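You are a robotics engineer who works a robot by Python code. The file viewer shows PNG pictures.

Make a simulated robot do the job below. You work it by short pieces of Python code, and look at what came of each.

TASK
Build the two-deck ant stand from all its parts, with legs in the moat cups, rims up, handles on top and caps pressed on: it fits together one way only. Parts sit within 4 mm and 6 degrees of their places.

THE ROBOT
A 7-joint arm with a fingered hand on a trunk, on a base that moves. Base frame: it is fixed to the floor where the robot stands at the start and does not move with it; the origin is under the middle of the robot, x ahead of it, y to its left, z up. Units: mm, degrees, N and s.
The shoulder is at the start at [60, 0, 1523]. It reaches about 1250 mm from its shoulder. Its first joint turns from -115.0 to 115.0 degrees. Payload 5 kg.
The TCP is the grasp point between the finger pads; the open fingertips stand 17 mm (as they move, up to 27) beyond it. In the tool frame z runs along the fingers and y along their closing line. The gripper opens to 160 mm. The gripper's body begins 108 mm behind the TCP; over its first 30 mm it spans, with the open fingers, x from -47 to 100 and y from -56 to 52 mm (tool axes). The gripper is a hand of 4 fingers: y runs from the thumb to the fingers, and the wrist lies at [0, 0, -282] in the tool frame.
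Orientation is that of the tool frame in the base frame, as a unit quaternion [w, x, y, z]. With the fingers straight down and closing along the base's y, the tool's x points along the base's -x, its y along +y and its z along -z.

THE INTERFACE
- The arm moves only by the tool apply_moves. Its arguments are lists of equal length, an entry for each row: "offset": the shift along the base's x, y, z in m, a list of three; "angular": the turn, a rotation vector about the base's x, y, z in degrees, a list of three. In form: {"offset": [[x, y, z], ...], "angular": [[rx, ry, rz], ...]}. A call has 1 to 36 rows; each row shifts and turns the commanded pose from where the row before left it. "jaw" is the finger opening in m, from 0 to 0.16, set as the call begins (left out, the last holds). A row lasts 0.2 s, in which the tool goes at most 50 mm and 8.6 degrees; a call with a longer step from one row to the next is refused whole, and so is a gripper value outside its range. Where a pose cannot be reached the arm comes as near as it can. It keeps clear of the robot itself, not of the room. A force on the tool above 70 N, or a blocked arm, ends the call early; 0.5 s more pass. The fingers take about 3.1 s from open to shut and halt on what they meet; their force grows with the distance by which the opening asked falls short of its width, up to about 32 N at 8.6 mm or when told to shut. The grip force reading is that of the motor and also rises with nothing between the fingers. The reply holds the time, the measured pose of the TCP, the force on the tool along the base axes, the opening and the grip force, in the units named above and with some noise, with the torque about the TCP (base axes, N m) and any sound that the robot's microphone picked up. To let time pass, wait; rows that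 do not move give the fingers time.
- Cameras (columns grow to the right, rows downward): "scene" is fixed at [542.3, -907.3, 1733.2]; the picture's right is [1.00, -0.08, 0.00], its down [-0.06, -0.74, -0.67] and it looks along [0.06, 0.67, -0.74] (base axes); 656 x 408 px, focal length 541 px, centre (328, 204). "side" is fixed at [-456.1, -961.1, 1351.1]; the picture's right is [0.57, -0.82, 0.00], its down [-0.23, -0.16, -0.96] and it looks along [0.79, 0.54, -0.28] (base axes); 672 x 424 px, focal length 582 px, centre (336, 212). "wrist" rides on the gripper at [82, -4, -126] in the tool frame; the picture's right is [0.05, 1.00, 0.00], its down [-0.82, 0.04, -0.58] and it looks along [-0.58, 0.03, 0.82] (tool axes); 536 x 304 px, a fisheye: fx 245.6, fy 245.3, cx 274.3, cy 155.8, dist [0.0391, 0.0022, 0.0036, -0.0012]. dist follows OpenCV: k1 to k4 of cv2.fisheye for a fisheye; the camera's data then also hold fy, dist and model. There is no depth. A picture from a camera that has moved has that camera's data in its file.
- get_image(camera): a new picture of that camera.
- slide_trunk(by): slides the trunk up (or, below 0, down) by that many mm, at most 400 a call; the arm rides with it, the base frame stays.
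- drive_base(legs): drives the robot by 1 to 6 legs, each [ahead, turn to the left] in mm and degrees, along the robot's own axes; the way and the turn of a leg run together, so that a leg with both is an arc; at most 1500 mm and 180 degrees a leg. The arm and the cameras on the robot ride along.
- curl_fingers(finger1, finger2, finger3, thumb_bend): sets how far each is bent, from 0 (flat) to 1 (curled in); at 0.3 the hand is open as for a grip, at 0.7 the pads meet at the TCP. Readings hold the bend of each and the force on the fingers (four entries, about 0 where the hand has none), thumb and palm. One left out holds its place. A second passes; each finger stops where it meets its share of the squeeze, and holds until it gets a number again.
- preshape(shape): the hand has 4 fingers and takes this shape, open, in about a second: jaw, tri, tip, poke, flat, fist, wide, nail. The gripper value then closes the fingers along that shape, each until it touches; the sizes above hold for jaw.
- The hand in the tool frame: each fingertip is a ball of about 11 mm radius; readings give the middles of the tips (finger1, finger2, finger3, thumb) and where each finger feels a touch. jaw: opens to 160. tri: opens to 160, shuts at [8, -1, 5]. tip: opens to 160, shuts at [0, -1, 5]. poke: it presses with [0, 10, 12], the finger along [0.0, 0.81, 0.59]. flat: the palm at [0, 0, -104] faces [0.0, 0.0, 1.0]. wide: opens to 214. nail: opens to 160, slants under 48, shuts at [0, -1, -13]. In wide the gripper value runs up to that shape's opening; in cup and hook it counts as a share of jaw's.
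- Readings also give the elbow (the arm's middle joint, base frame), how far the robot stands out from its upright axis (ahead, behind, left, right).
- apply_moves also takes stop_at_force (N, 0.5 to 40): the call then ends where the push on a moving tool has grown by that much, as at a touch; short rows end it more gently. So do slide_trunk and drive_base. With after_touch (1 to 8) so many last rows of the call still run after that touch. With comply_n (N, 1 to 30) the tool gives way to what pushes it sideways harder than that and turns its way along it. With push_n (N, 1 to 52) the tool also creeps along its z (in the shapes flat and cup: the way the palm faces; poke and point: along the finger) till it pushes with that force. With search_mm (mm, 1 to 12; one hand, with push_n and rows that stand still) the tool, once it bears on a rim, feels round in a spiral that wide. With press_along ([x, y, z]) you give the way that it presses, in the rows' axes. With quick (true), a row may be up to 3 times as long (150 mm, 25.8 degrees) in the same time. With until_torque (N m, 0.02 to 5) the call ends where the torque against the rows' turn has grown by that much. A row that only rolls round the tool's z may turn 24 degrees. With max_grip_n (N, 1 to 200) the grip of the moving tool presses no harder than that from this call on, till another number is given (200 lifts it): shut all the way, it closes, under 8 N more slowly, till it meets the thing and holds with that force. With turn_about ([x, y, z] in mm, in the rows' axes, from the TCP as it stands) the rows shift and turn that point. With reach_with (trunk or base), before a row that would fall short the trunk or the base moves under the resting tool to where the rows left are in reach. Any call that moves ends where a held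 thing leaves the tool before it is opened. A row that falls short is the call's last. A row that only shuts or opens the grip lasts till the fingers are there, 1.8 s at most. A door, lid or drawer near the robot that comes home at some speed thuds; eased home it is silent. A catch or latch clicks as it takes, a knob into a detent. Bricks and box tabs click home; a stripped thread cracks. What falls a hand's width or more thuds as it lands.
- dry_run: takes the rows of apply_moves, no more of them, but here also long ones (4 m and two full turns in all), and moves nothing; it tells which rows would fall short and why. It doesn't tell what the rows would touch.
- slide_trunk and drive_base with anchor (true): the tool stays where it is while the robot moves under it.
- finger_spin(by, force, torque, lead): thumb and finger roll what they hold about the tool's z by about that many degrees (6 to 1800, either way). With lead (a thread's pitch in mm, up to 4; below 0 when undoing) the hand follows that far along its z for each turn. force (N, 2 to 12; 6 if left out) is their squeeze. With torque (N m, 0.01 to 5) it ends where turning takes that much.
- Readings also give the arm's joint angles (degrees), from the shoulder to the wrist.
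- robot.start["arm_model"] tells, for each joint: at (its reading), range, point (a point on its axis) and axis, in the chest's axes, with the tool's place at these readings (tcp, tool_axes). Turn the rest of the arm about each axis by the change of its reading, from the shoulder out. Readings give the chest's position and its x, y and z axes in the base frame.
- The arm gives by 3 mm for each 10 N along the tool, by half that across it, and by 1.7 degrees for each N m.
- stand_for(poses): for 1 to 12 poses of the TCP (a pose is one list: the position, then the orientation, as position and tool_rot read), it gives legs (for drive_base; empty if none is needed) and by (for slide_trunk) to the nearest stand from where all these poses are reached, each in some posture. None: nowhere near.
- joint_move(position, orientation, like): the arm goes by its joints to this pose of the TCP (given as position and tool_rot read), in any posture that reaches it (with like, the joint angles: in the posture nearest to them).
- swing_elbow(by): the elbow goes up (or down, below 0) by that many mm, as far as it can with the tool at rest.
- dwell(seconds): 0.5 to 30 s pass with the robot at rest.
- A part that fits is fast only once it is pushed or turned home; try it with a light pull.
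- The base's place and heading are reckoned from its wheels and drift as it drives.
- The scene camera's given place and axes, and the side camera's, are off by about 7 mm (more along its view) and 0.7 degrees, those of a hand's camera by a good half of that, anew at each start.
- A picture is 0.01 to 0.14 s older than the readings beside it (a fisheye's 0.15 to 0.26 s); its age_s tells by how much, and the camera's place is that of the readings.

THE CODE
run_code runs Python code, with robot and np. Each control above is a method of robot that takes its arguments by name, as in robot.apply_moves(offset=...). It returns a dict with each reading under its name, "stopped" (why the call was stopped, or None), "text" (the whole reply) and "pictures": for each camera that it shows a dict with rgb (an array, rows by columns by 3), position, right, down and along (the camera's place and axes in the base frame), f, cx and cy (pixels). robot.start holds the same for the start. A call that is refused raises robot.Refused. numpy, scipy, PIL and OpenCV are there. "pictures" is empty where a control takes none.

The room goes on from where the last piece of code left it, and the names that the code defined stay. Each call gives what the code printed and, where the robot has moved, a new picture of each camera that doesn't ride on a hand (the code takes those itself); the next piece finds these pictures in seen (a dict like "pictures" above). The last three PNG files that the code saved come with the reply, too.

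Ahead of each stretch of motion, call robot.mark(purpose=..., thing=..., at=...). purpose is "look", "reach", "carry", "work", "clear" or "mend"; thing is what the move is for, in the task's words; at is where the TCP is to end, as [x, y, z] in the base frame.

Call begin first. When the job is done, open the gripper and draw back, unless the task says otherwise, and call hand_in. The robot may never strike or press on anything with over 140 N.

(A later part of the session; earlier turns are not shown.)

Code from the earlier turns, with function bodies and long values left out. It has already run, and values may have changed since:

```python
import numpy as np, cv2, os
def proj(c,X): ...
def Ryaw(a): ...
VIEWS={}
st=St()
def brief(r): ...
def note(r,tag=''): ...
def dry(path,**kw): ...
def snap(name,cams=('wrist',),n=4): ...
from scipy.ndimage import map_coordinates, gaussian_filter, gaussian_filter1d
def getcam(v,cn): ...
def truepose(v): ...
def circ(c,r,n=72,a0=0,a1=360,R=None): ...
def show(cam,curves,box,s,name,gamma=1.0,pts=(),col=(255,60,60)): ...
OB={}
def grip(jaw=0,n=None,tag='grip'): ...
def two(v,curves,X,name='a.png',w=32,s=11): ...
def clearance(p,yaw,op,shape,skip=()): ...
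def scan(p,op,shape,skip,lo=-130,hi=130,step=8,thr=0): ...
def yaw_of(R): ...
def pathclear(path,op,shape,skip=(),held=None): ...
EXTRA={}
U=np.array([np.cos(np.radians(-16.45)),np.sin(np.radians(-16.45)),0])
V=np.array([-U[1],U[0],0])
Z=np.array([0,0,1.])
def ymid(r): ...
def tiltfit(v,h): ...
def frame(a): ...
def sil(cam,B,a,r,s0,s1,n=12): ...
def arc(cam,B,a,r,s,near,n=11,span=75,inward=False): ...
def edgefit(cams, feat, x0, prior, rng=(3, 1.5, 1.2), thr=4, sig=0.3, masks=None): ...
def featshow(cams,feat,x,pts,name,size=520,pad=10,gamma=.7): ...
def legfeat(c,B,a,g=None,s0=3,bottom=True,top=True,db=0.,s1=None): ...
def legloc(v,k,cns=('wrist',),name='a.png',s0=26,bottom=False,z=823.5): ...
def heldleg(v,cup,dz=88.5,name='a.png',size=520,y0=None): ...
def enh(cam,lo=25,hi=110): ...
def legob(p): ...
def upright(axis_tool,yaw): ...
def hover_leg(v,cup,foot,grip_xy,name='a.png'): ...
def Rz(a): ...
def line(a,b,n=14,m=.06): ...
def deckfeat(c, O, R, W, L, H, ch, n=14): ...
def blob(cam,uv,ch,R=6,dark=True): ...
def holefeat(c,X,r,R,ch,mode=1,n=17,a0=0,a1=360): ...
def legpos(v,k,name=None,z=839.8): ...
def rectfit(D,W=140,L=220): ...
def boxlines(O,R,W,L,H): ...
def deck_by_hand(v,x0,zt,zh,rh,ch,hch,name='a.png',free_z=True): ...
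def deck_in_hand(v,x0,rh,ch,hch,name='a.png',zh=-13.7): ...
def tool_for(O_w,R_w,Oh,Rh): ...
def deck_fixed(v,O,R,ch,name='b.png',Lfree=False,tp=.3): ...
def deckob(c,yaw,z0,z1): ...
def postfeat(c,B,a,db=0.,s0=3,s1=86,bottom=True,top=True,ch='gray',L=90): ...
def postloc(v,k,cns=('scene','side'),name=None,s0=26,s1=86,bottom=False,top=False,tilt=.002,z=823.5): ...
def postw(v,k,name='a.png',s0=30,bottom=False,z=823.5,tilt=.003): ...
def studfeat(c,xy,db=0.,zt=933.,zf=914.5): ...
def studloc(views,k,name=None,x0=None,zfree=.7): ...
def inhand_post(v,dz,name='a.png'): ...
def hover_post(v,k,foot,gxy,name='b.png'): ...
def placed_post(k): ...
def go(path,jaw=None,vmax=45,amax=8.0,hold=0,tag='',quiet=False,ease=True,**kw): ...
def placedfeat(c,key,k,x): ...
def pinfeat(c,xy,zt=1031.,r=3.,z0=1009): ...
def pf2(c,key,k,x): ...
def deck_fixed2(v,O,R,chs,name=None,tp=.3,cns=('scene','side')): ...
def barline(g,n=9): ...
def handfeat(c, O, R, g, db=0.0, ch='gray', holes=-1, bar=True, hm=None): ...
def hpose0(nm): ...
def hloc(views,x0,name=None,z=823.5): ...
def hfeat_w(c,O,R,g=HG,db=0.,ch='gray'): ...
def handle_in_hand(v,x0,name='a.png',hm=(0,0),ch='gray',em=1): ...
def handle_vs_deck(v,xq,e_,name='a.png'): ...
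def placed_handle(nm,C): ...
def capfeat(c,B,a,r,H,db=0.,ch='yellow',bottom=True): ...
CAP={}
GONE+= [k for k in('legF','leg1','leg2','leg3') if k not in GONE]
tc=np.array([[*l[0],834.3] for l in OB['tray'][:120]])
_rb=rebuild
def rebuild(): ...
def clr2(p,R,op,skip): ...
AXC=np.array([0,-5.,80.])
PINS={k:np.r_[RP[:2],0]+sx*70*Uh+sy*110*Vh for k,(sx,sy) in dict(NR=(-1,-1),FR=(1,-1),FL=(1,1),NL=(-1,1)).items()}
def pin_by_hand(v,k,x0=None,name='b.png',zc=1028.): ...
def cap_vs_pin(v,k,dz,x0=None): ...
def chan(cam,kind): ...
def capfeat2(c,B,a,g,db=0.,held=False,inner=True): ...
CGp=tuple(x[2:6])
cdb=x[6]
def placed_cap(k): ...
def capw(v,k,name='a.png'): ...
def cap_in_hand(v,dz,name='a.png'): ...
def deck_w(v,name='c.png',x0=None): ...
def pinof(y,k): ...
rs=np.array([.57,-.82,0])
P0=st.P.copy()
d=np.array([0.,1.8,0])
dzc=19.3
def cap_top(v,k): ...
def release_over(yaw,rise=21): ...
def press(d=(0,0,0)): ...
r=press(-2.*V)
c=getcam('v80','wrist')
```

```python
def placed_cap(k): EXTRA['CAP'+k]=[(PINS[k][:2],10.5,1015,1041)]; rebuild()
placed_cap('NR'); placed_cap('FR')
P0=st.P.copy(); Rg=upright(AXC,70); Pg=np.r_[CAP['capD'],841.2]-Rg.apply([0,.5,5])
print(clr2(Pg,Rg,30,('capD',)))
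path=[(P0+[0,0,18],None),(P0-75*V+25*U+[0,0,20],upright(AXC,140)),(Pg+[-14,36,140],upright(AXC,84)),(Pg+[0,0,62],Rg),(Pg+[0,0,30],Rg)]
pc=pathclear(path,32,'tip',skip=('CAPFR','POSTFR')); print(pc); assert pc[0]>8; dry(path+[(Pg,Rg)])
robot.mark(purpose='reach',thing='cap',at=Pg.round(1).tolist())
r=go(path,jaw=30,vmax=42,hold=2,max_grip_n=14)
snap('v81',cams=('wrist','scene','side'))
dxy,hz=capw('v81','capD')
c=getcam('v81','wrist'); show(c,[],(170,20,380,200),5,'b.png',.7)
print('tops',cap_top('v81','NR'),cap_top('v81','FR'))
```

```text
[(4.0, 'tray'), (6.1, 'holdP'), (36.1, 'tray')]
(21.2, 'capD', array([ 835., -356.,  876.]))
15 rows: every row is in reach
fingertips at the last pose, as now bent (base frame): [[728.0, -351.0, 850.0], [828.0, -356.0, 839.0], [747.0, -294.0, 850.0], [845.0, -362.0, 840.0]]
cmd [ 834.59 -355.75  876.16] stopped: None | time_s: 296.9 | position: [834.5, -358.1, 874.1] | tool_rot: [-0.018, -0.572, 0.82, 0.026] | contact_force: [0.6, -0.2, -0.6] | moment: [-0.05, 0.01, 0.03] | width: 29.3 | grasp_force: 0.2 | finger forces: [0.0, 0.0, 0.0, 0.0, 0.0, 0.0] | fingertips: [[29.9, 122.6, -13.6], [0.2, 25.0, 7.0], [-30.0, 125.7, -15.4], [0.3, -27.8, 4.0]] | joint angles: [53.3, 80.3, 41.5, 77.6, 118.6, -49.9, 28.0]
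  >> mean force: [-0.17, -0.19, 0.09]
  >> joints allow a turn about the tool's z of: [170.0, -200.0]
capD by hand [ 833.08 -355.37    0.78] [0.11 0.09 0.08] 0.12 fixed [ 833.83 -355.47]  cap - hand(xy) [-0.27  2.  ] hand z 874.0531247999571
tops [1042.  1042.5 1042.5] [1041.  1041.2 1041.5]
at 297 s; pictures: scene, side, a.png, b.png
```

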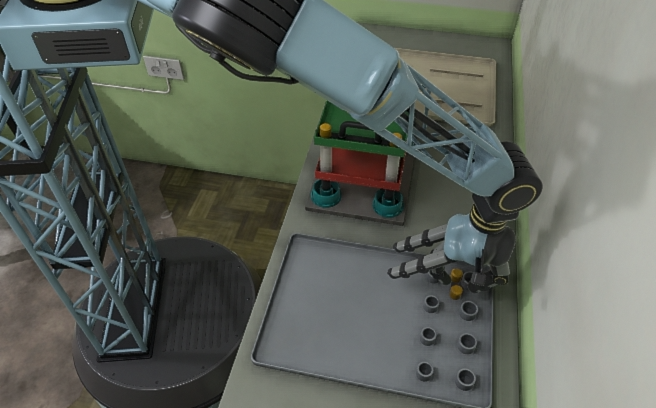

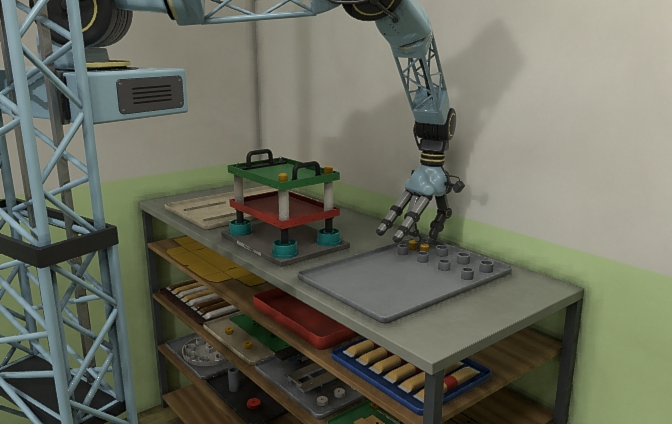

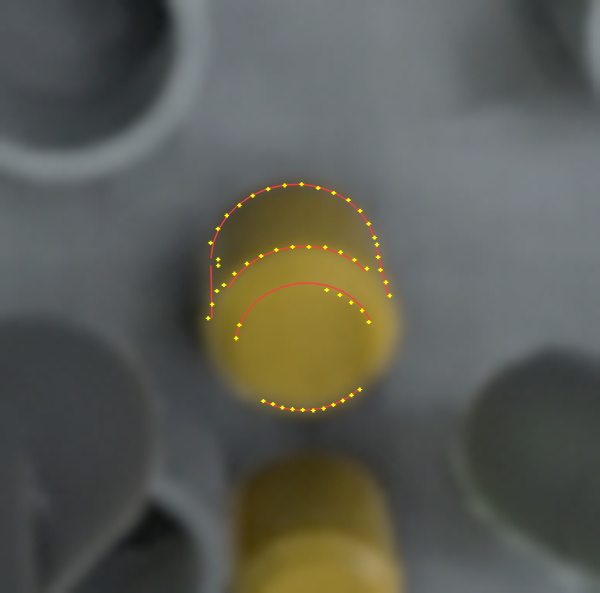

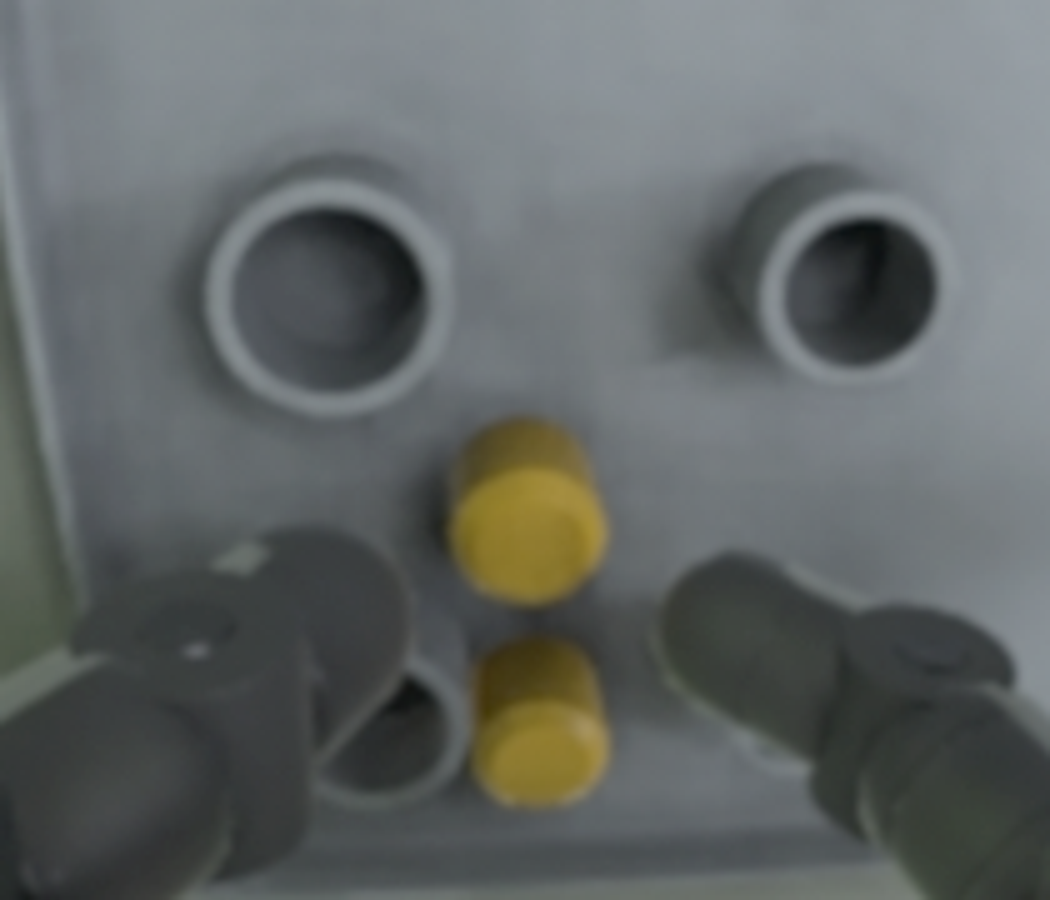

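```python
P0=st.P.copy()
r=go([(np.r_[P0[:2]+dxy*.8,P0[2]-10],None),(np.r_[P0[:2]+dxy*.8,847.6],None)],vmax=5,ease=False,stop_at_force=2.5)
assert r['position'][2]<848
r=grip(0,14)
assert 16.5<r['width']<22
GONE.append('capD'); rebuild()
dzc=r['position'][2]-823.5; foot=np.array([0,-.1,dzc]); Rp=upright(AXC,128); P0=st.P.copy()
Ph=np.r_[PINS['FL'][:2]+[0,1.],1058.]-Rp.apply(foot)
path=[(P0+[0,0,30],None),(P0+[0,30,130],upright(AXC,82)),(np.array([828,-200,1088]),upright(AXC,112)),(Ph+[8,-40,10],Rp),(Ph,Rp)]
pc=pathclear(path,20,'tip',skip=('tray','holdL','holdP','hP1','hL1','capC'),held=(10,dzc)); print(pc); assert pc[0]>8; dry(path)
robot.mark(purpose='carry',thing='cap',at=(Ph-[0,0,34]).round(1).tolist())
r=go(path[:1],vmax=12,ease=False,quiet=True); print(r['position'],r['width'],r['finger forces'],r['stopped'])
if r['width']>16 and not r['stopped']:
    r=go(path[1:],vmax=45,hold=2)
    snap('v82',cams=('wrist','scene','side'))
    B,a=cap_in_hand('v82',dzc,None); P,Rt=truepose('v82'); Bw=P+Rt.apply(B); print('foot',Bw,'tilt',np.degrees(Rt.apply(a)[:2]))
    s=pin_by_hand('v82','FL',None,'a.png',zc=1031.); y=deck_w('v82','b.png'); print('pin by deck',pinof(y,'FL'),'by dome',s,'nominal',PINS['FL'])
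    two('v82',[np.array([[*PINS['FL'][:2],1016],[*PINS['FL'][:2],1085]])],[*PINS['FL'][:2],1050],'c.png',w=22,s=16)
```

```text
cmd [ 834.38 -354.15  847.6 ] stopped: None | time_s: 298.6 | position: [834.5, -356.8, 845.3] | tool_rot: [-0.018, -0.572, 0.82, 0.026] | contact_force: [-0.9, 1.0, -0.1] | moment: [0.0, 0.0, 0.0] | width: 29.3 | grasp_force: 0.2 | finger forces: [0.0, 0.0, 0.0, 0.0, 0.0, 0.0] | fingertips: [[29.9, 122.6, -13.6], [0.2, 25.0, 7.0], [-30.0, 125.7, -15.4], [0.3, -27.8, 4.0]] | joint angles: [52.6, 82.7, 40.6, 75.8, 117.8, -48.8, 28.0]
  >> joints allow a turn about the tool's z of: [170.0, -200.0]
stopped: None | time_s: 299.9 | position: [834.8, -357.0, 844.9] | tool_rot: [-0.018, -0.572, 0.82, 0.026] | contact_force: [0.3, -0.5, 0.0] | moment: [0.01, 0.01, 0.0] | width: 18.7 | grasp_force: 14.4 | finger forces: [0.0, 12.4, 0.1, 0.0, 12.4, 0.0] | fingertips: [[30.0, 112.2, -3.6], [0.0, 17.9, 5.8], [-30.6, 112.3, -5.1], [0.0, -21.4, 2.2]] | joint angles: [52.6, 82.8, 40.6, 75.8, 117.8, -48.8, 27.9]
  >> mean force: [0.2, -0.08, 0.14]
  >> touch: [-, [-1.3, 10.7, 4.4], -, [1.1, -10.9, 2.8]]
  >> joints allow a turn about the tool's z of: [170.0, -200.0]
(16.3, 'HL', array([ 801.,   88., 1079.]))
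15 rows: every row is in reach
fingertips at the last pose, as now bent (base frame): [[730.0, -7.0, 1088.0], [785.0, 74.0, 1072.0], [693.0, 40.0, 1088.0], [816.0, 98.0, 1073.0]]
[834.6, -355.6, 875.4] 18.7 [0.1, 12.6, 0.0, 0.0, 12.4, 0.1] None
cmd [ 800.51   87.74 1079.36] stopped: None | time_s: 304.6 | position: [800.4, 85.9, 1076.8] | tool_rot: [0.029, 0.898, -0.439, -0.013] | contact_force: [0.2, -0.2, -0.2] | moment: [0.0, 0.01, -0.02] | width: 18.7 | grasp_force: 14.2 | finger forces: [0.0, 12.5, 0.1, 0.0, 12.3, 0.1] | fingertips: [[30.0, 95.4, 3.5], [0.0, 17.9, 5.8], [-30.0, 108.1, -0.7], [0.0, -21.4, 2.2]] | joint angles: [32.1, 62.1, 57.2, 106.8, 114.1, -57.0, 20.1]
  >> mean force: [0.08, 0.64, -0.3]
  >> touch: [-, [-0.7, 9.5, 4.3], -, [1.1, -11.0, 2.1]]
  >> joints allow a turn about the tool's z of: [180.0, -190.0]
cap in tool: grip [-1.16  0.23] foot [-0.85 -0.71 21.37] tilt [-1.09  3.3 ] db 1.09 sd [0.11 0.14 0.01 0.01 0.13] 0.21
foot [ 799.34   86.67 1055.72] tilt [-0.45  1.11]
pin FL [797.78  86.07   0.56  -0.22  -0.6 ] [0.16 0.19 0.13 0.34 0.49] 0.1 nominal [799.54  85.98]
deck [698.81   0.07 -16.6    0.1    0.93] sd [0.6  0.1  0.09 0.77 0.43] 0.11
pin by deck [797.32  85.49] by dome [797.78  86.07] nominal [799.54  85.98   0.  ]
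at 305 s; pictures: scene, side, a.png, b.png, c.png
```

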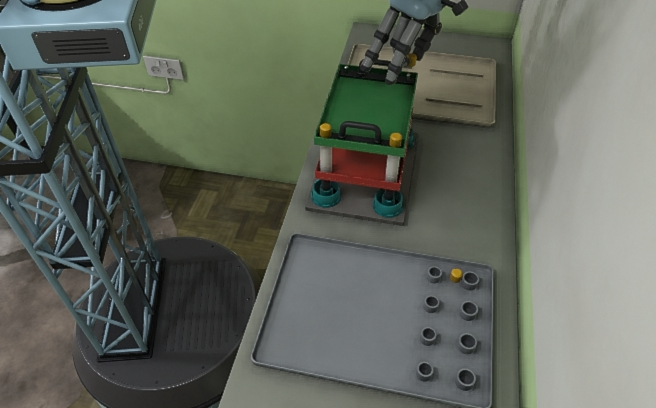

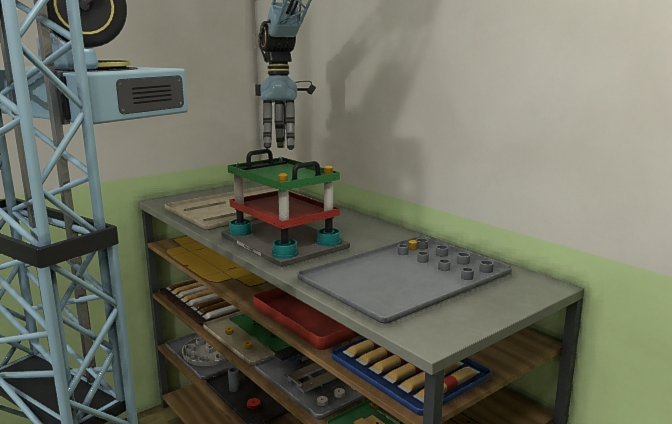

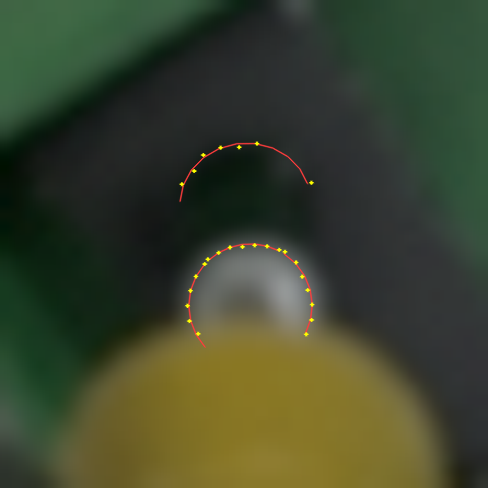

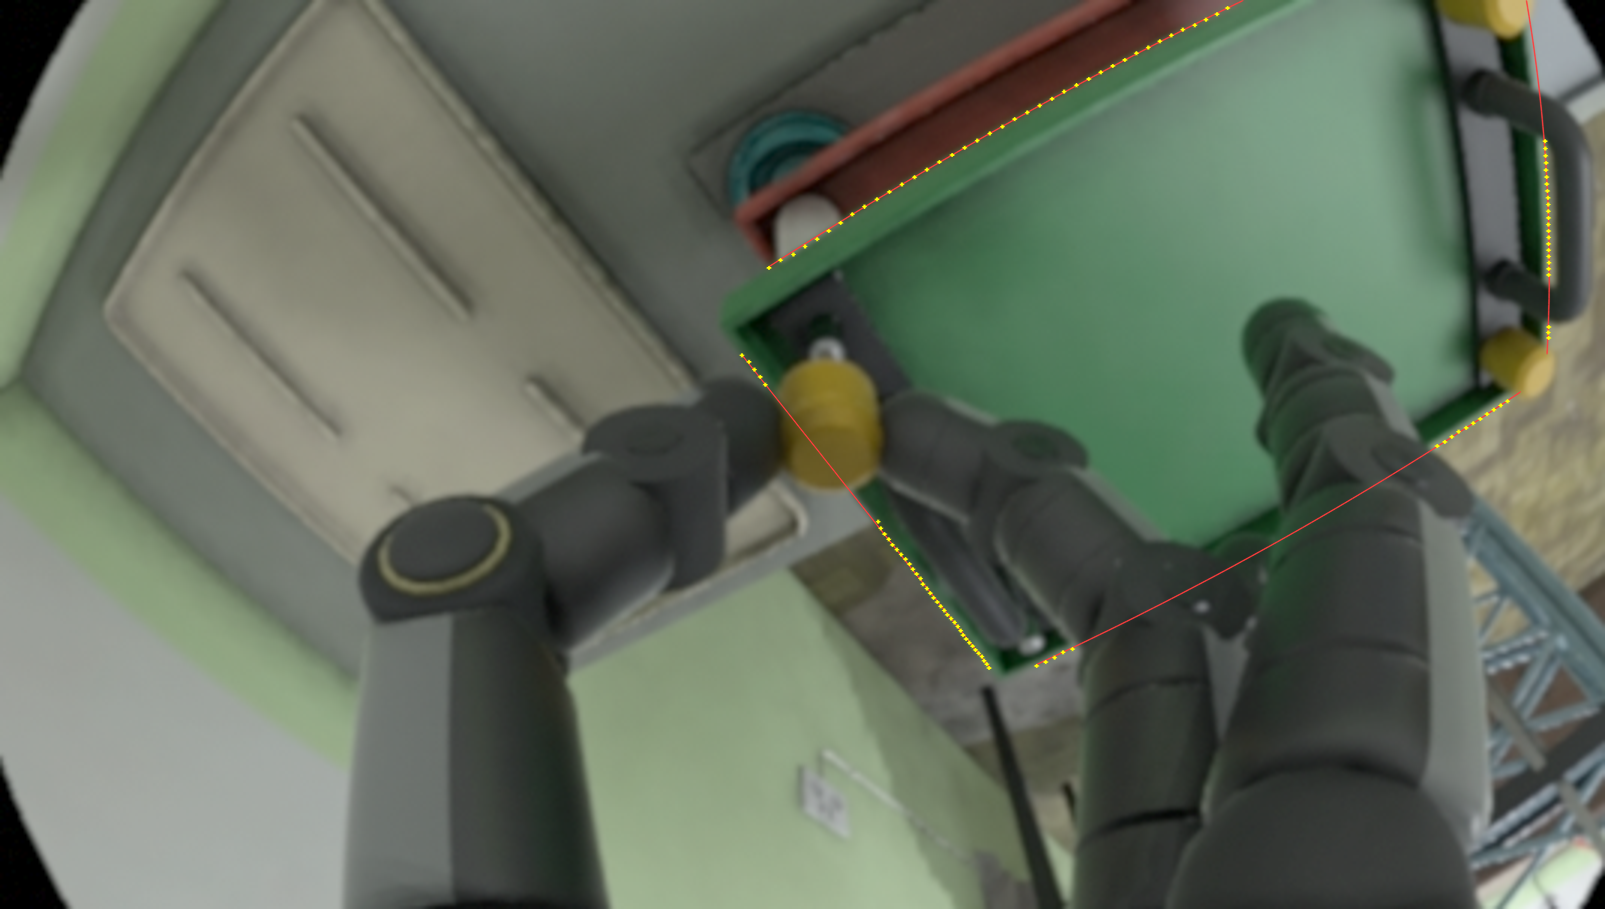

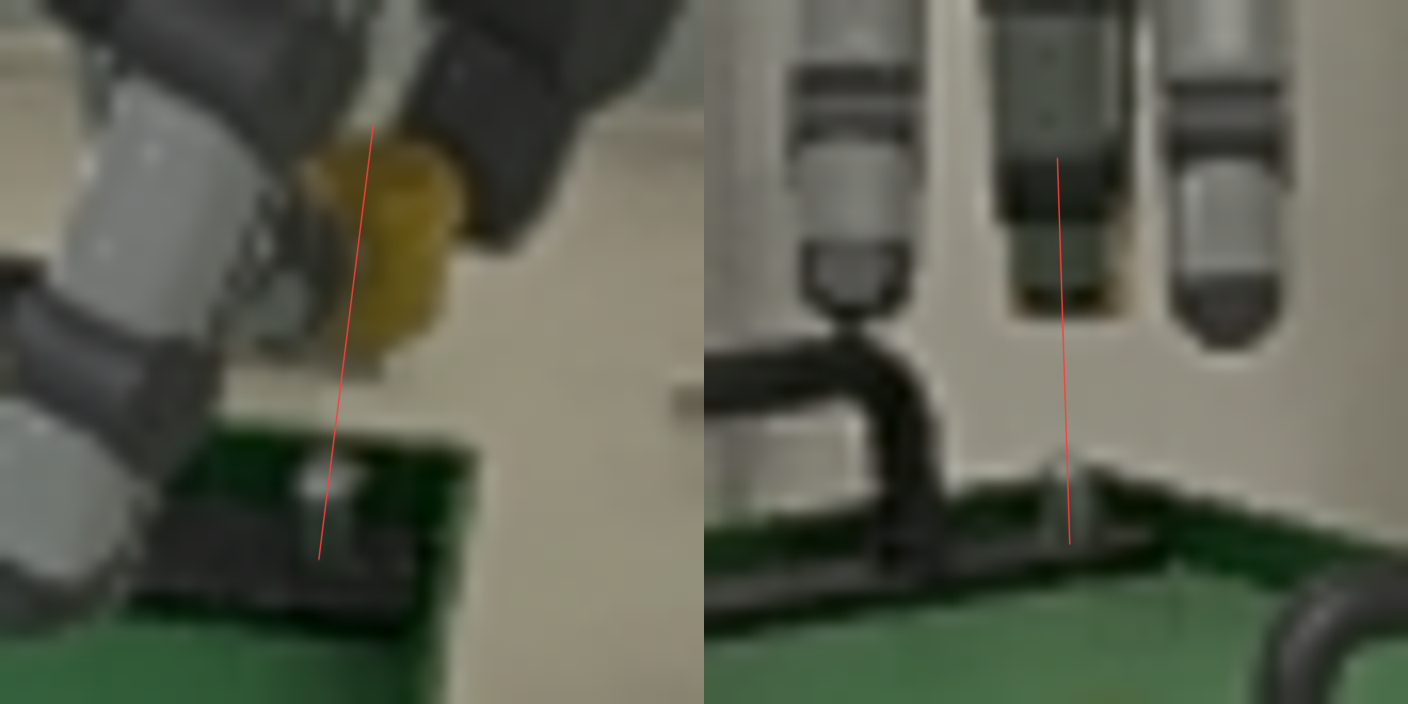

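```python
P0=st.P.copy(); d=np.array([-2.1,0.,0])
r=go([(P0+d+[0,0,-11],None),(P0+d+[0,0,-31.],None)],vmax=3.4,ease=False,stop_at_force=3)
print('foot z',r['position'][2]-dzc)
snap('v83',cams=('wrist','scene','side'))
c=getcam('v83','wrist'); show(c,[],(190,60,360,200),6,'a.png',.7)
two('v83',[np.array([[*PINS['FL'][:2],1016],[*PINS['FL'][:2],1060]])],[*PINS['FL'][:2],1035],'b.png',w=22,s=16)
B,a=cap_in_hand('v83',dzc,None)
```

```text
cmd [ 798.41   87.74 1048.36] stopped: None | time_s: 307.1 | position: [797.4, 84.3, 1045.8] | tool_rot: [0.029, 0.898, -0.439, -0.014] | contact_force: [1.3, -0.2, -0.2] | moment: [0.01, 0.02, -0.03] | width: 17.8 | grasp_force: 14.3 | finger forces: [0.0, 11.7, 0.1, 0.0, 13.1, 0.0] | fingertips: [[30.4, 95.2, 4.6], [0.0, 16.9, 6.5], [-30.0, 108.1, -0.7], [0.0, -21.4, 2.2]] | joint angles: [31.1, 64.1, 55.0, 106.7, 111.8, -55.0, 21.5]
  >> touch: [-, [-1.2, 9.7, 3.9], -, [0.9, -12.0, 4.0]]
  >> joints allow a turn about the tool's z of: [180.0, -190.0]
foot z 1024.4
cap in tool: grip [-1.23 -0.11] foot [-0.93 -1.26 21.36] tilt [-1.04  4.02] db 1.39 sd [0.1  0.13 0.01 0.01 0.14] 0.17
at 307 s; pictures: scene, side, a.png, b.png
```

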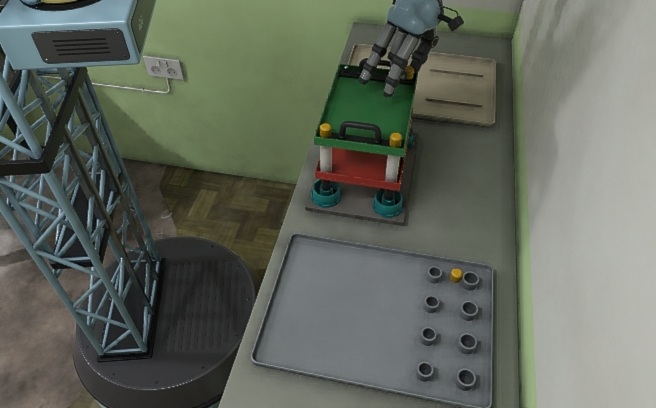

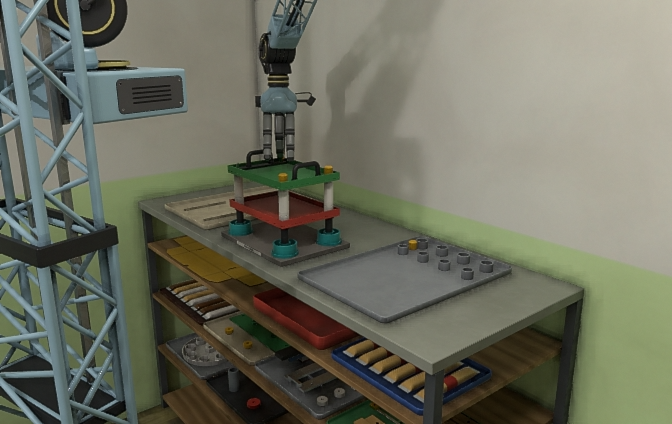

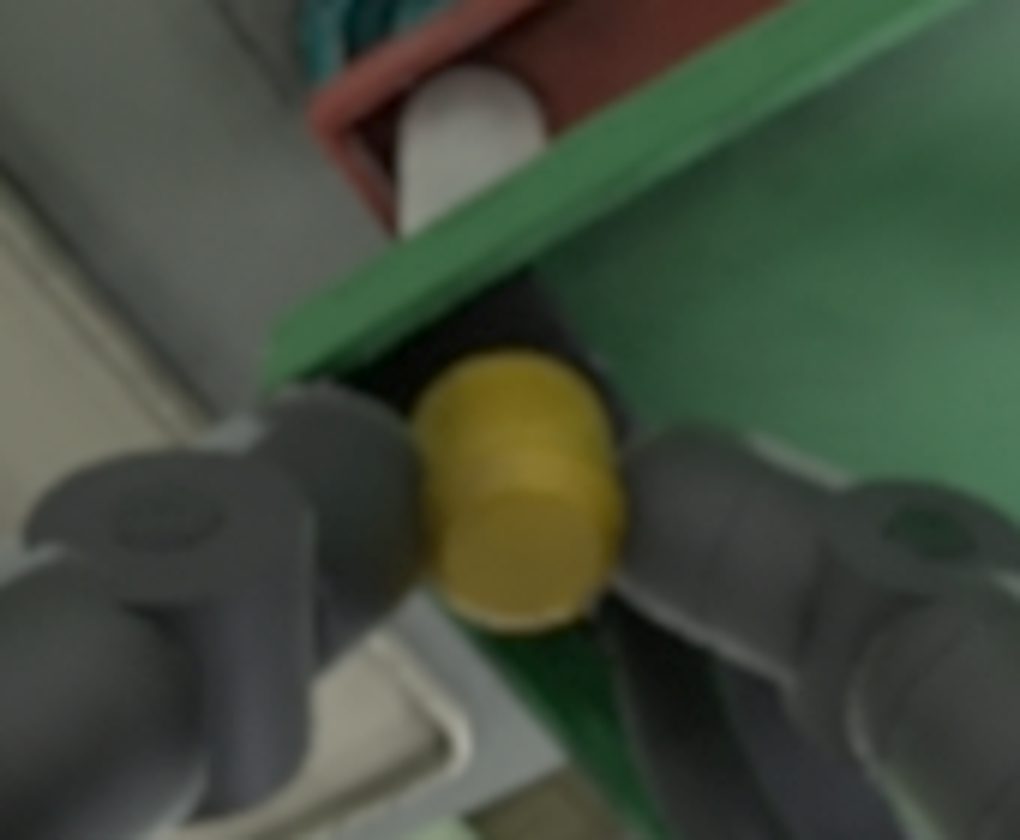

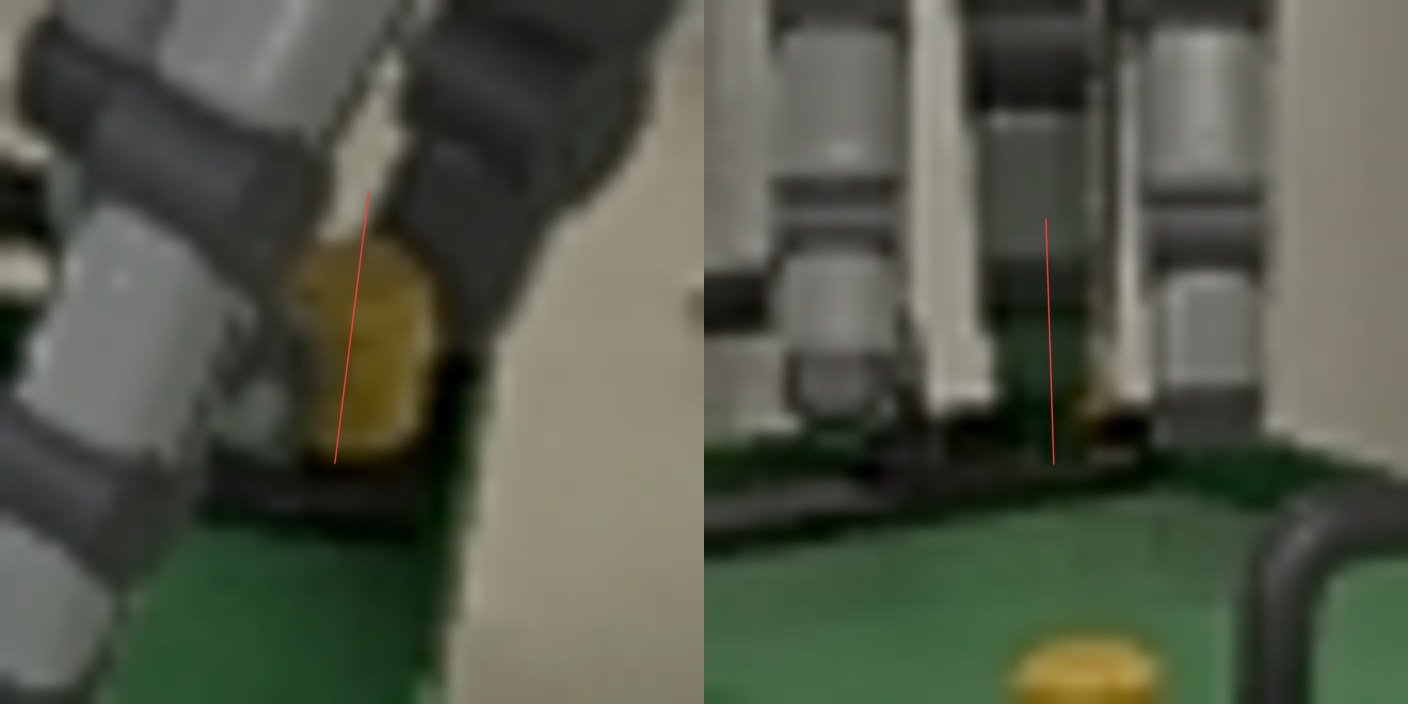

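```python
def release_over(yaw,rise=21,c=(0,.6)):
    P0=st.P.copy(); Rq=Ryaw(yaw); Pq=P0+st.R.apply([c[0],c[1],5])*[1,1,0]-Rq.apply([0,-.8,0])+[0,0,rise]
    robot.mark(purpose='work',thing='cap',at=[round(Pq[0],1),round(Pq[1],1),1053.])
    grip(27); go([(P0+[0,0,9],None),(Pq,Rq)],vmax=12,ease=False,quiet=True); return grip(0,20)
r=release_over(128,rise=19,c=(-1,-.6))
snap('v84',cams=('wrist','scene','side'))
def cap_under(v,k,name='a.png'):
    cams={0:getcam(v,'wrist')}; P,Rt=truepose(v)
    f=lambda c,key,x:[(X,O,'rb',-1) for X,O in arc(c,np.array([x[0],x[1],1017.8]),Z,CGp[0]+x[2],0,True,15,80)+sil(c,np.array([x[0],x[1],1017.8]),Z,CGp[0]+x[2],1,14,6)]
    x,sd,pts,e=edgefit(cams,f,[*P[:2],cdb],[3,3,.3],rng=(6,2,1.2),thr=3); ft=VIEWS[v]['wrist']['read']['fingertips']
    t=Rt.inv().apply(np.r_[x[:2],1039.]-P); print('cap top in tool',t,'tips mid',(ft[1][1]+ft[3][1])/2+1.2)
    show(cams[0],[q[0] for q in f(cams[0],0,x)],(190,60,360,200),6,name,.7); return t
for v,k in(('v74','NR'),('v79','FR'),('v84','FL')): t=cap_under(v,k)
two('v84',[circ([*PINS['FL'][:2],1040.5],8)],[*PINS['FL'][:2],1035],'b.png',w=22,s=16)
```

```text
stopped: None | time_s: 308.2 | position: [797.6, 84.5, 1046.3] | tool_rot: [0.027, 0.898, -0.439, -0.013] | contact_force: [0.0, -0.2, 0.9] | moment: [0.0, 0.02, -0.01] | width: 26.9 | grasp_force: 0.1 | finger forces: [0.0, 0.1, 0.1, 0.0, 0.4, 0.0] | fingertips: [[30.4, 95.2, 4.6], [-0.2, 22.4, 6.2], [-30.0, 108.1, -0.7], [0.9, -25.5, 3.8]] | joint angles: [31.1, 64.0, 55.0, 106.7, 111.8, -55.0, 21.4]
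  >> mean force: [0.07, -0.01, 0.15]
  >> touch: [-, -, -, [4.9, -29.0, 17.6]]
  >> joints allow a turn about the tool's z of: [180.0, -190.0]
stopped: None | time_s: 310.8 | position: [796.4, 85.5, 1064.7] | tool_rot: [0.0, 0.898, -0.439, 0.0] | contact_force: [0.5, -0.6, 0.2] | moment: [-0.02, 0.01, -0.01] | width: 0.0 | grasp_force: 19.9 | finger forces: [0.0, 0.0, 0.0, 0.0, 0.0, 0.1] | fingertips: [[29.5, 121.4, -12.3], [-0.1, 7.2, 6.5], [-30.5, 119.7, -10.2], [0.0, -11.1, 3.6]] | joint angles: [33.4, 61.9, 56.5, 109.6, 110.8, -51.9, 22.5]
  >> mean force: [0.0, -0.1, 0.05]
  >> joints allow a turn about the tool's z of: [180.0, -200.0]
cap top in tool [ 0.21 -0.04 25.02] tips mid -0.6500000000000006
cap top in tool [ 0.04  2.1  23.06] tips mid -1.2500000000000002
cap top in tool [ 1.11 -0.91 25.66] tips mid -0.7499999999999998
at 311 s; pictures: scene, side, a.png, b.png
```

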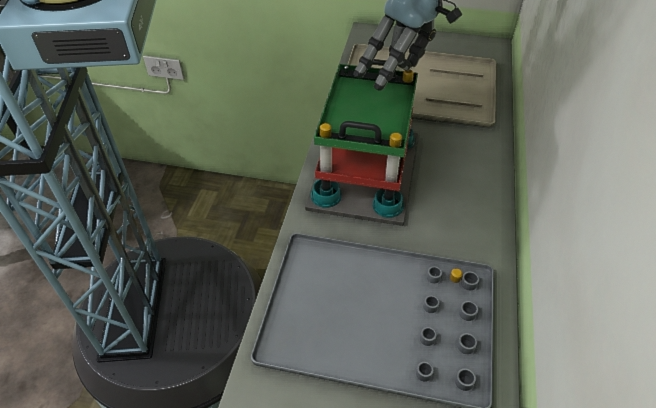

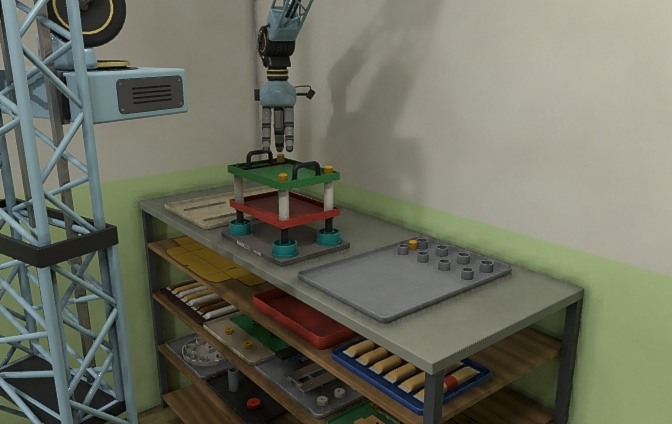

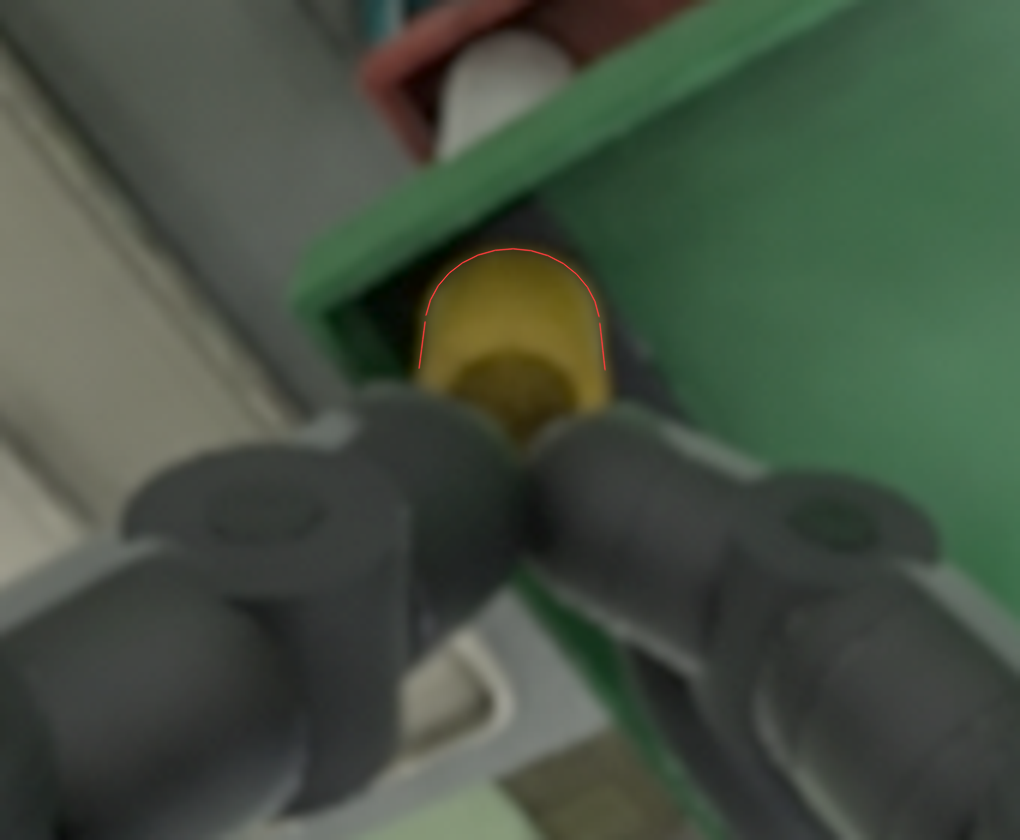

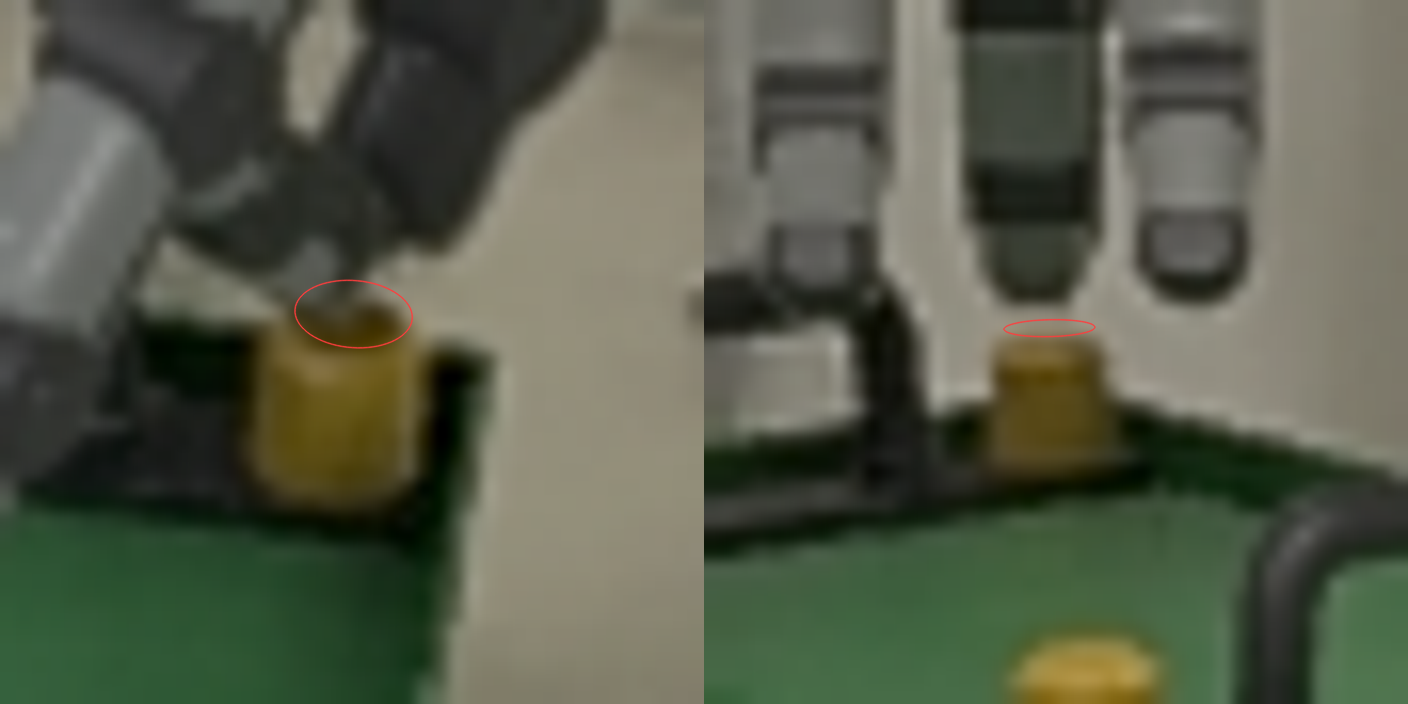

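```python
r=press(st.R.apply([2.,-.6,0]))
snap('v85',cams=('wrist','scene','side'))
c=getcam('v85','wrist'); show(c,[],(190,60,360,200),6,'a.png',.7)
two('v85',[circ([*PINS['FL'][:2],1040.5],8)],[*PINS['FL'][:2],1035],'b.png',w=22,s=16)
placed_cap('FL')
for yw in range(120,142,3):
    R=upright(AXC,yw); print(yw,clr2(np.r_[CAP['capC'],841.2]-R.apply([0,.5,5]),R,29,('capC',)))
```

```text
stopped: stopped in row 12: the force on the tool changed by as much as was asked; the commanded pose now lies on the row's line, as far along as the tool got | time_s: 313.7 | position: [798.4, 84.9, 1056.9] | tool_rot: [0.0, 0.898, -0.439, 0.0] | contact_force: [-2.5, -1.3, 8.4] | moment: [0.03, 0.08, -0.02] | width: 0.0 | grasp_force: 19.8 | finger forces: [0.0, 0.0, 0.0, 0.1, 0.0, 0.0] | fingertips: [[30.0, 93.5, 5.4], [0.8, 6.1, 5.0], [-29.8, 95.4, 4.5], [-0.2, -10.2, 3.1]] | joint angles: [33.4, 62.9, 56.4, 109.1, 110.1, -52.1, 22.5]
  >> joints allow a turn about the tool's z of: [180.0, -200.0]
  >> heard: snap
  >> stopped in row 12: the force on the tool changed by as much as was asked; the commanded pose now lies on the row's line, as far along as the tool got
120 [(2.2, 'holdL'), (1.1, 'holdP'), (6.2, 'hL1')]
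123 [(3.7, 'holdL'), (2.3, 'holdP'), (6.8, 'hL1')]
126 [(5.2, 'holdL'), (3.6, 'holdP'), (8.2, 'hL1')]
129 [(6.8, 'holdL'), (4.8, 'holdP'), (10.2, 'hL1')]
132 [(8.4, 'holdL'), (6.0, 'holdP'), (12.9, 'hL1')]
135 [(9.8, 'holdL'), (7.2, 'holdP'), (14.9, 'hL1')]
138 [(11.3, 'holdL'), (8.3, 'holdP'), (11.9, 'hL1')]
141 [(12.7, 'holdL'), (9.4, 'holdP'), (9.4, 'hL1')]
at 314 s; pictures: scene, side, a.png, b.png
```

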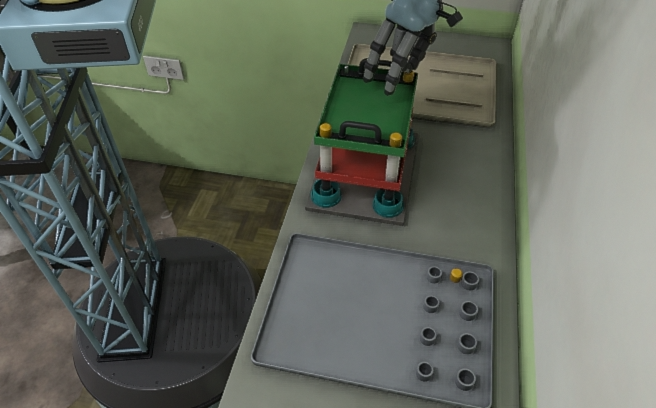

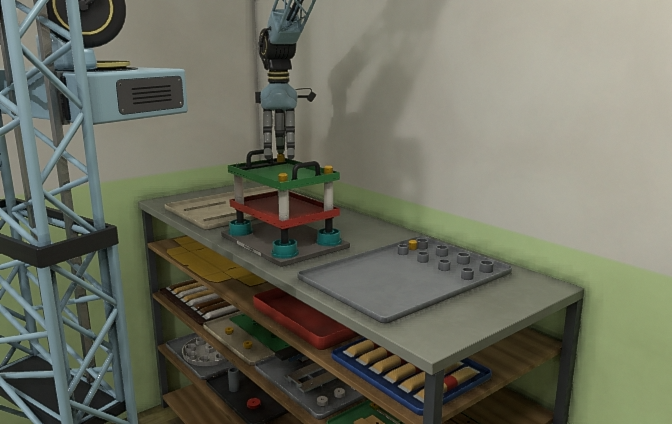

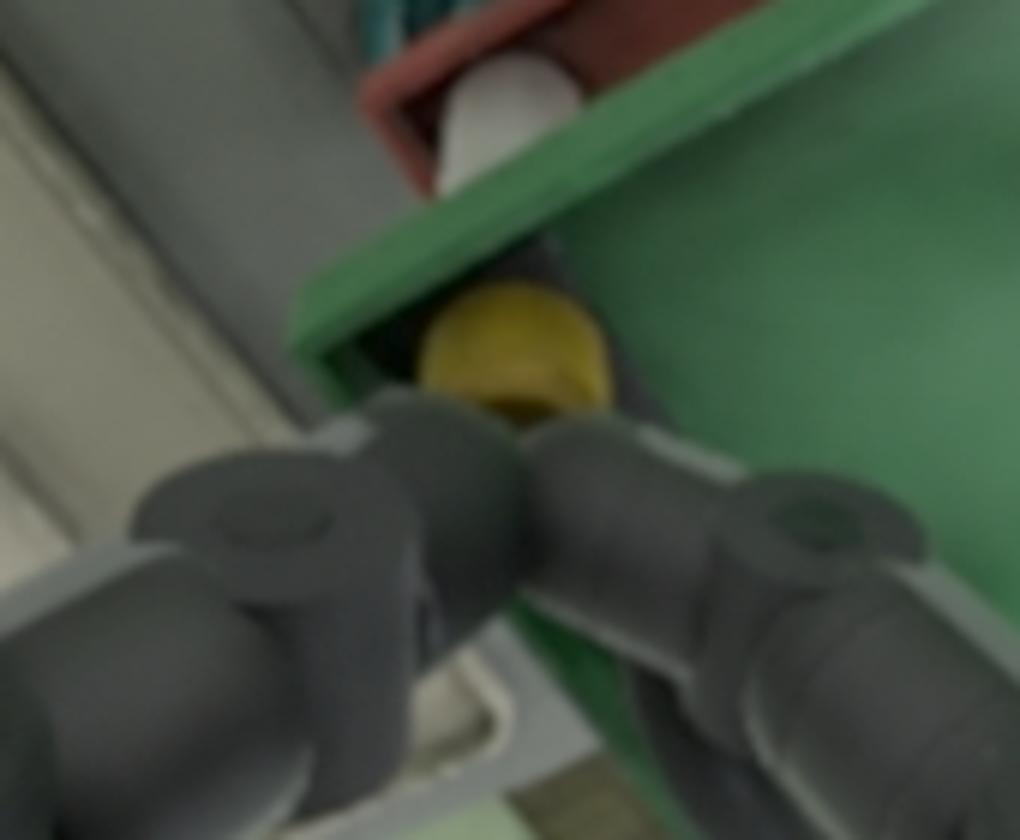

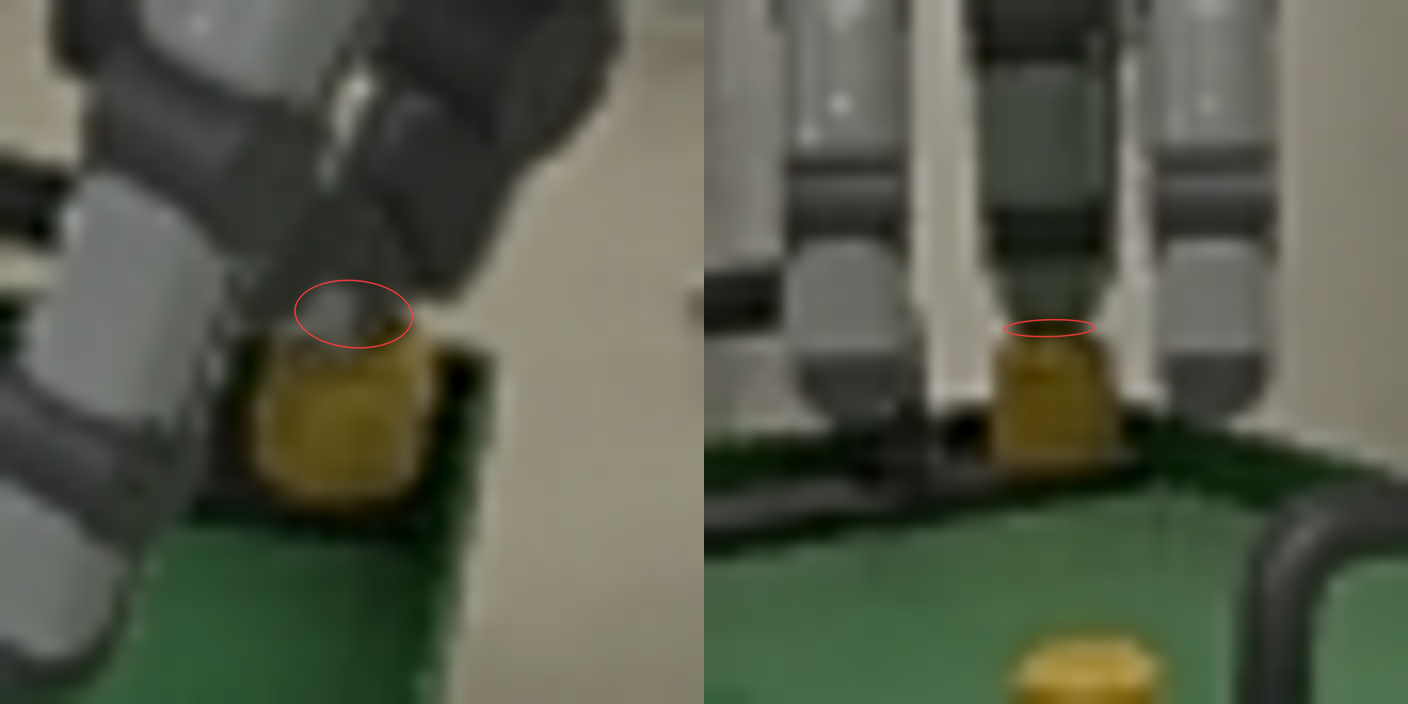

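```python
print(OB['tray'][0][0],OB['tray'][119][0],tc[0],tc[-1])
TRAYL=[(p[:2].copy(),2,823.5,834.3) for p in tc]+[(tc[-1][:2]-3*U[:2]-t_*frame([np.sin(np.radians(15.7)),np.cos(np.radians(15.7)),0])[:2],2,823.5,834.3) for t_ in np.linspace(0,300,100)]
def rebuild():
    _rb()
    for k in CAP:
        if k not in GONE: OB[k]=[(CAP[k],10.5,823.5,844.5)]
    OB['tray']=TRAYL
rebuild()
for yw in range(120,146,3):
    R=upright(AXC,yw); print(yw,clr2(np.r_[CAP['capC'],841.2]-R.apply([0,.5,5]),R,29,('capC',)))
```

```text
[739.05  -0.48] [ 827.59 -543.86] [ 521.95 -186.76  834.3 ] [ 924.72 -299.8   834.3 ]
120 [(2.2, 'holdL'), (1.1, 'holdP'), (6.2, 'hL1')]
123 [(3.7, 'holdL'), (2.3, 'holdP'), (6.8, 'hL1')]
126 [(5.2, 'holdL'), (3.5, 'tray'), (8.2, 'hL1')]
129 [(6.8, 'holdL'), (2.8, 'tray'), (10.2, 'hL1')]
132 [(8.4, 'holdL'), (2.0, 'tray'), (12.9, 'hL1')]
135 [(9.8, 'holdL'), (1.3, 'tray'), (14.9, 'hL1')]
138 [(11.3, 'holdL'), (0.8, 'tray'), (11.9, 'hL1')]
141 [(12.7, 'holdL'), (0.2, 'tray'), (9.4, 'hL1')]
144 [(14.1, 'holdP'), (-0.3, 'tray'), (7.6, 'hL1')]
at 314 s; pictures: none, as the robot has not moved
```

```python
P0=st.P.copy(); Rg=upright(AXC,128); Pg=np.r_[CAP['capC'],841.2]-Rg.apply([0,.5,5])+[0,1.5,0]
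path=[(P0+[0,0,20],None),(P0+[5,-30,36],Rg),(np.array([832,-215,1088]),Rg),(Pg+[-2,16,140],Rg),(Pg+[0,0,62],Rg),(Pg+[0,0,31],Rg)]
pc=pathclear(path,29,'tip',skip=('CAPFL','POSTFL')); print(pc); assert pc[0]>8; dry(path+[(Pg,Rg)])
robot.mark(purpose='reach',thing='cap',at=Pg.round(1).tolist())
r=go(path,jaw=29,vmax=45,hold=2,max_grip_n=14)
snap('v86',cams=('wrist','scene','side'))
dxy,hz=capw('v86','capC')
c=getcam('v86','wrist'); show(c,[],(170,20,380,200),5,'b.png',.7)
print('tops',cap_top('v86','NR'),cap_top('v86','FR'),cap_top('v86','FL'))
```

```text
(12.3, 'HL', array([ 799.,   87., 1069.]))
15 rows: every row is in reach
fingertips at the last pose, as now bent (base frame): [[787.0, -399.0, 846.0], [838.0, -321.0, 840.0], [749.0, -352.0, 847.0], [850.0, -311.0, 841.0]]
cmd [ 844.17 -314.83  877.16] stopped: None | time_s: 317.4 | position: [841.5, -317.5, 876.3] | tool_rot: [0.028, 0.898, -0.439, -0.014] | contact_force: [-0.2, -1.1, -0.3] | moment: [-0.02, -0.01, -0.04] | width: 27.8 | grasp_force: 0.0 | finger forces: [0.0, 0.0, 0.1, 0.0, 0.0, 0.0] | fingertips: [[30.1, 125.2, -14.5], [0.1, 25.3, 6.0], [-29.8, 123.9, -14.8], [-0.1, -27.2, 3.5]] | joint angles: [53.1, 81.5, 46.4, 81.6, 107.4, -52.7, -18.9]
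  >> mean force: [0.09, -0.19, -0.67]
  >> joints allow a turn about the tool's z of: [220.0, -150.0]
capC by hand [ 841.76 -318.33    0.95] [0.11 0.1  0.1 ] 0.07 fixed [ 843.53 -316.83]  cap - hand(xy) [ 0.02 -0.12] hand z 875.9622793615654
tops [1042.8 1043.  1043. ] [1041.5 1041.5 1041.5] [1042.  1042.2 1042.2]
at 317 s; pictures: scene, side, a.png, b.png
```

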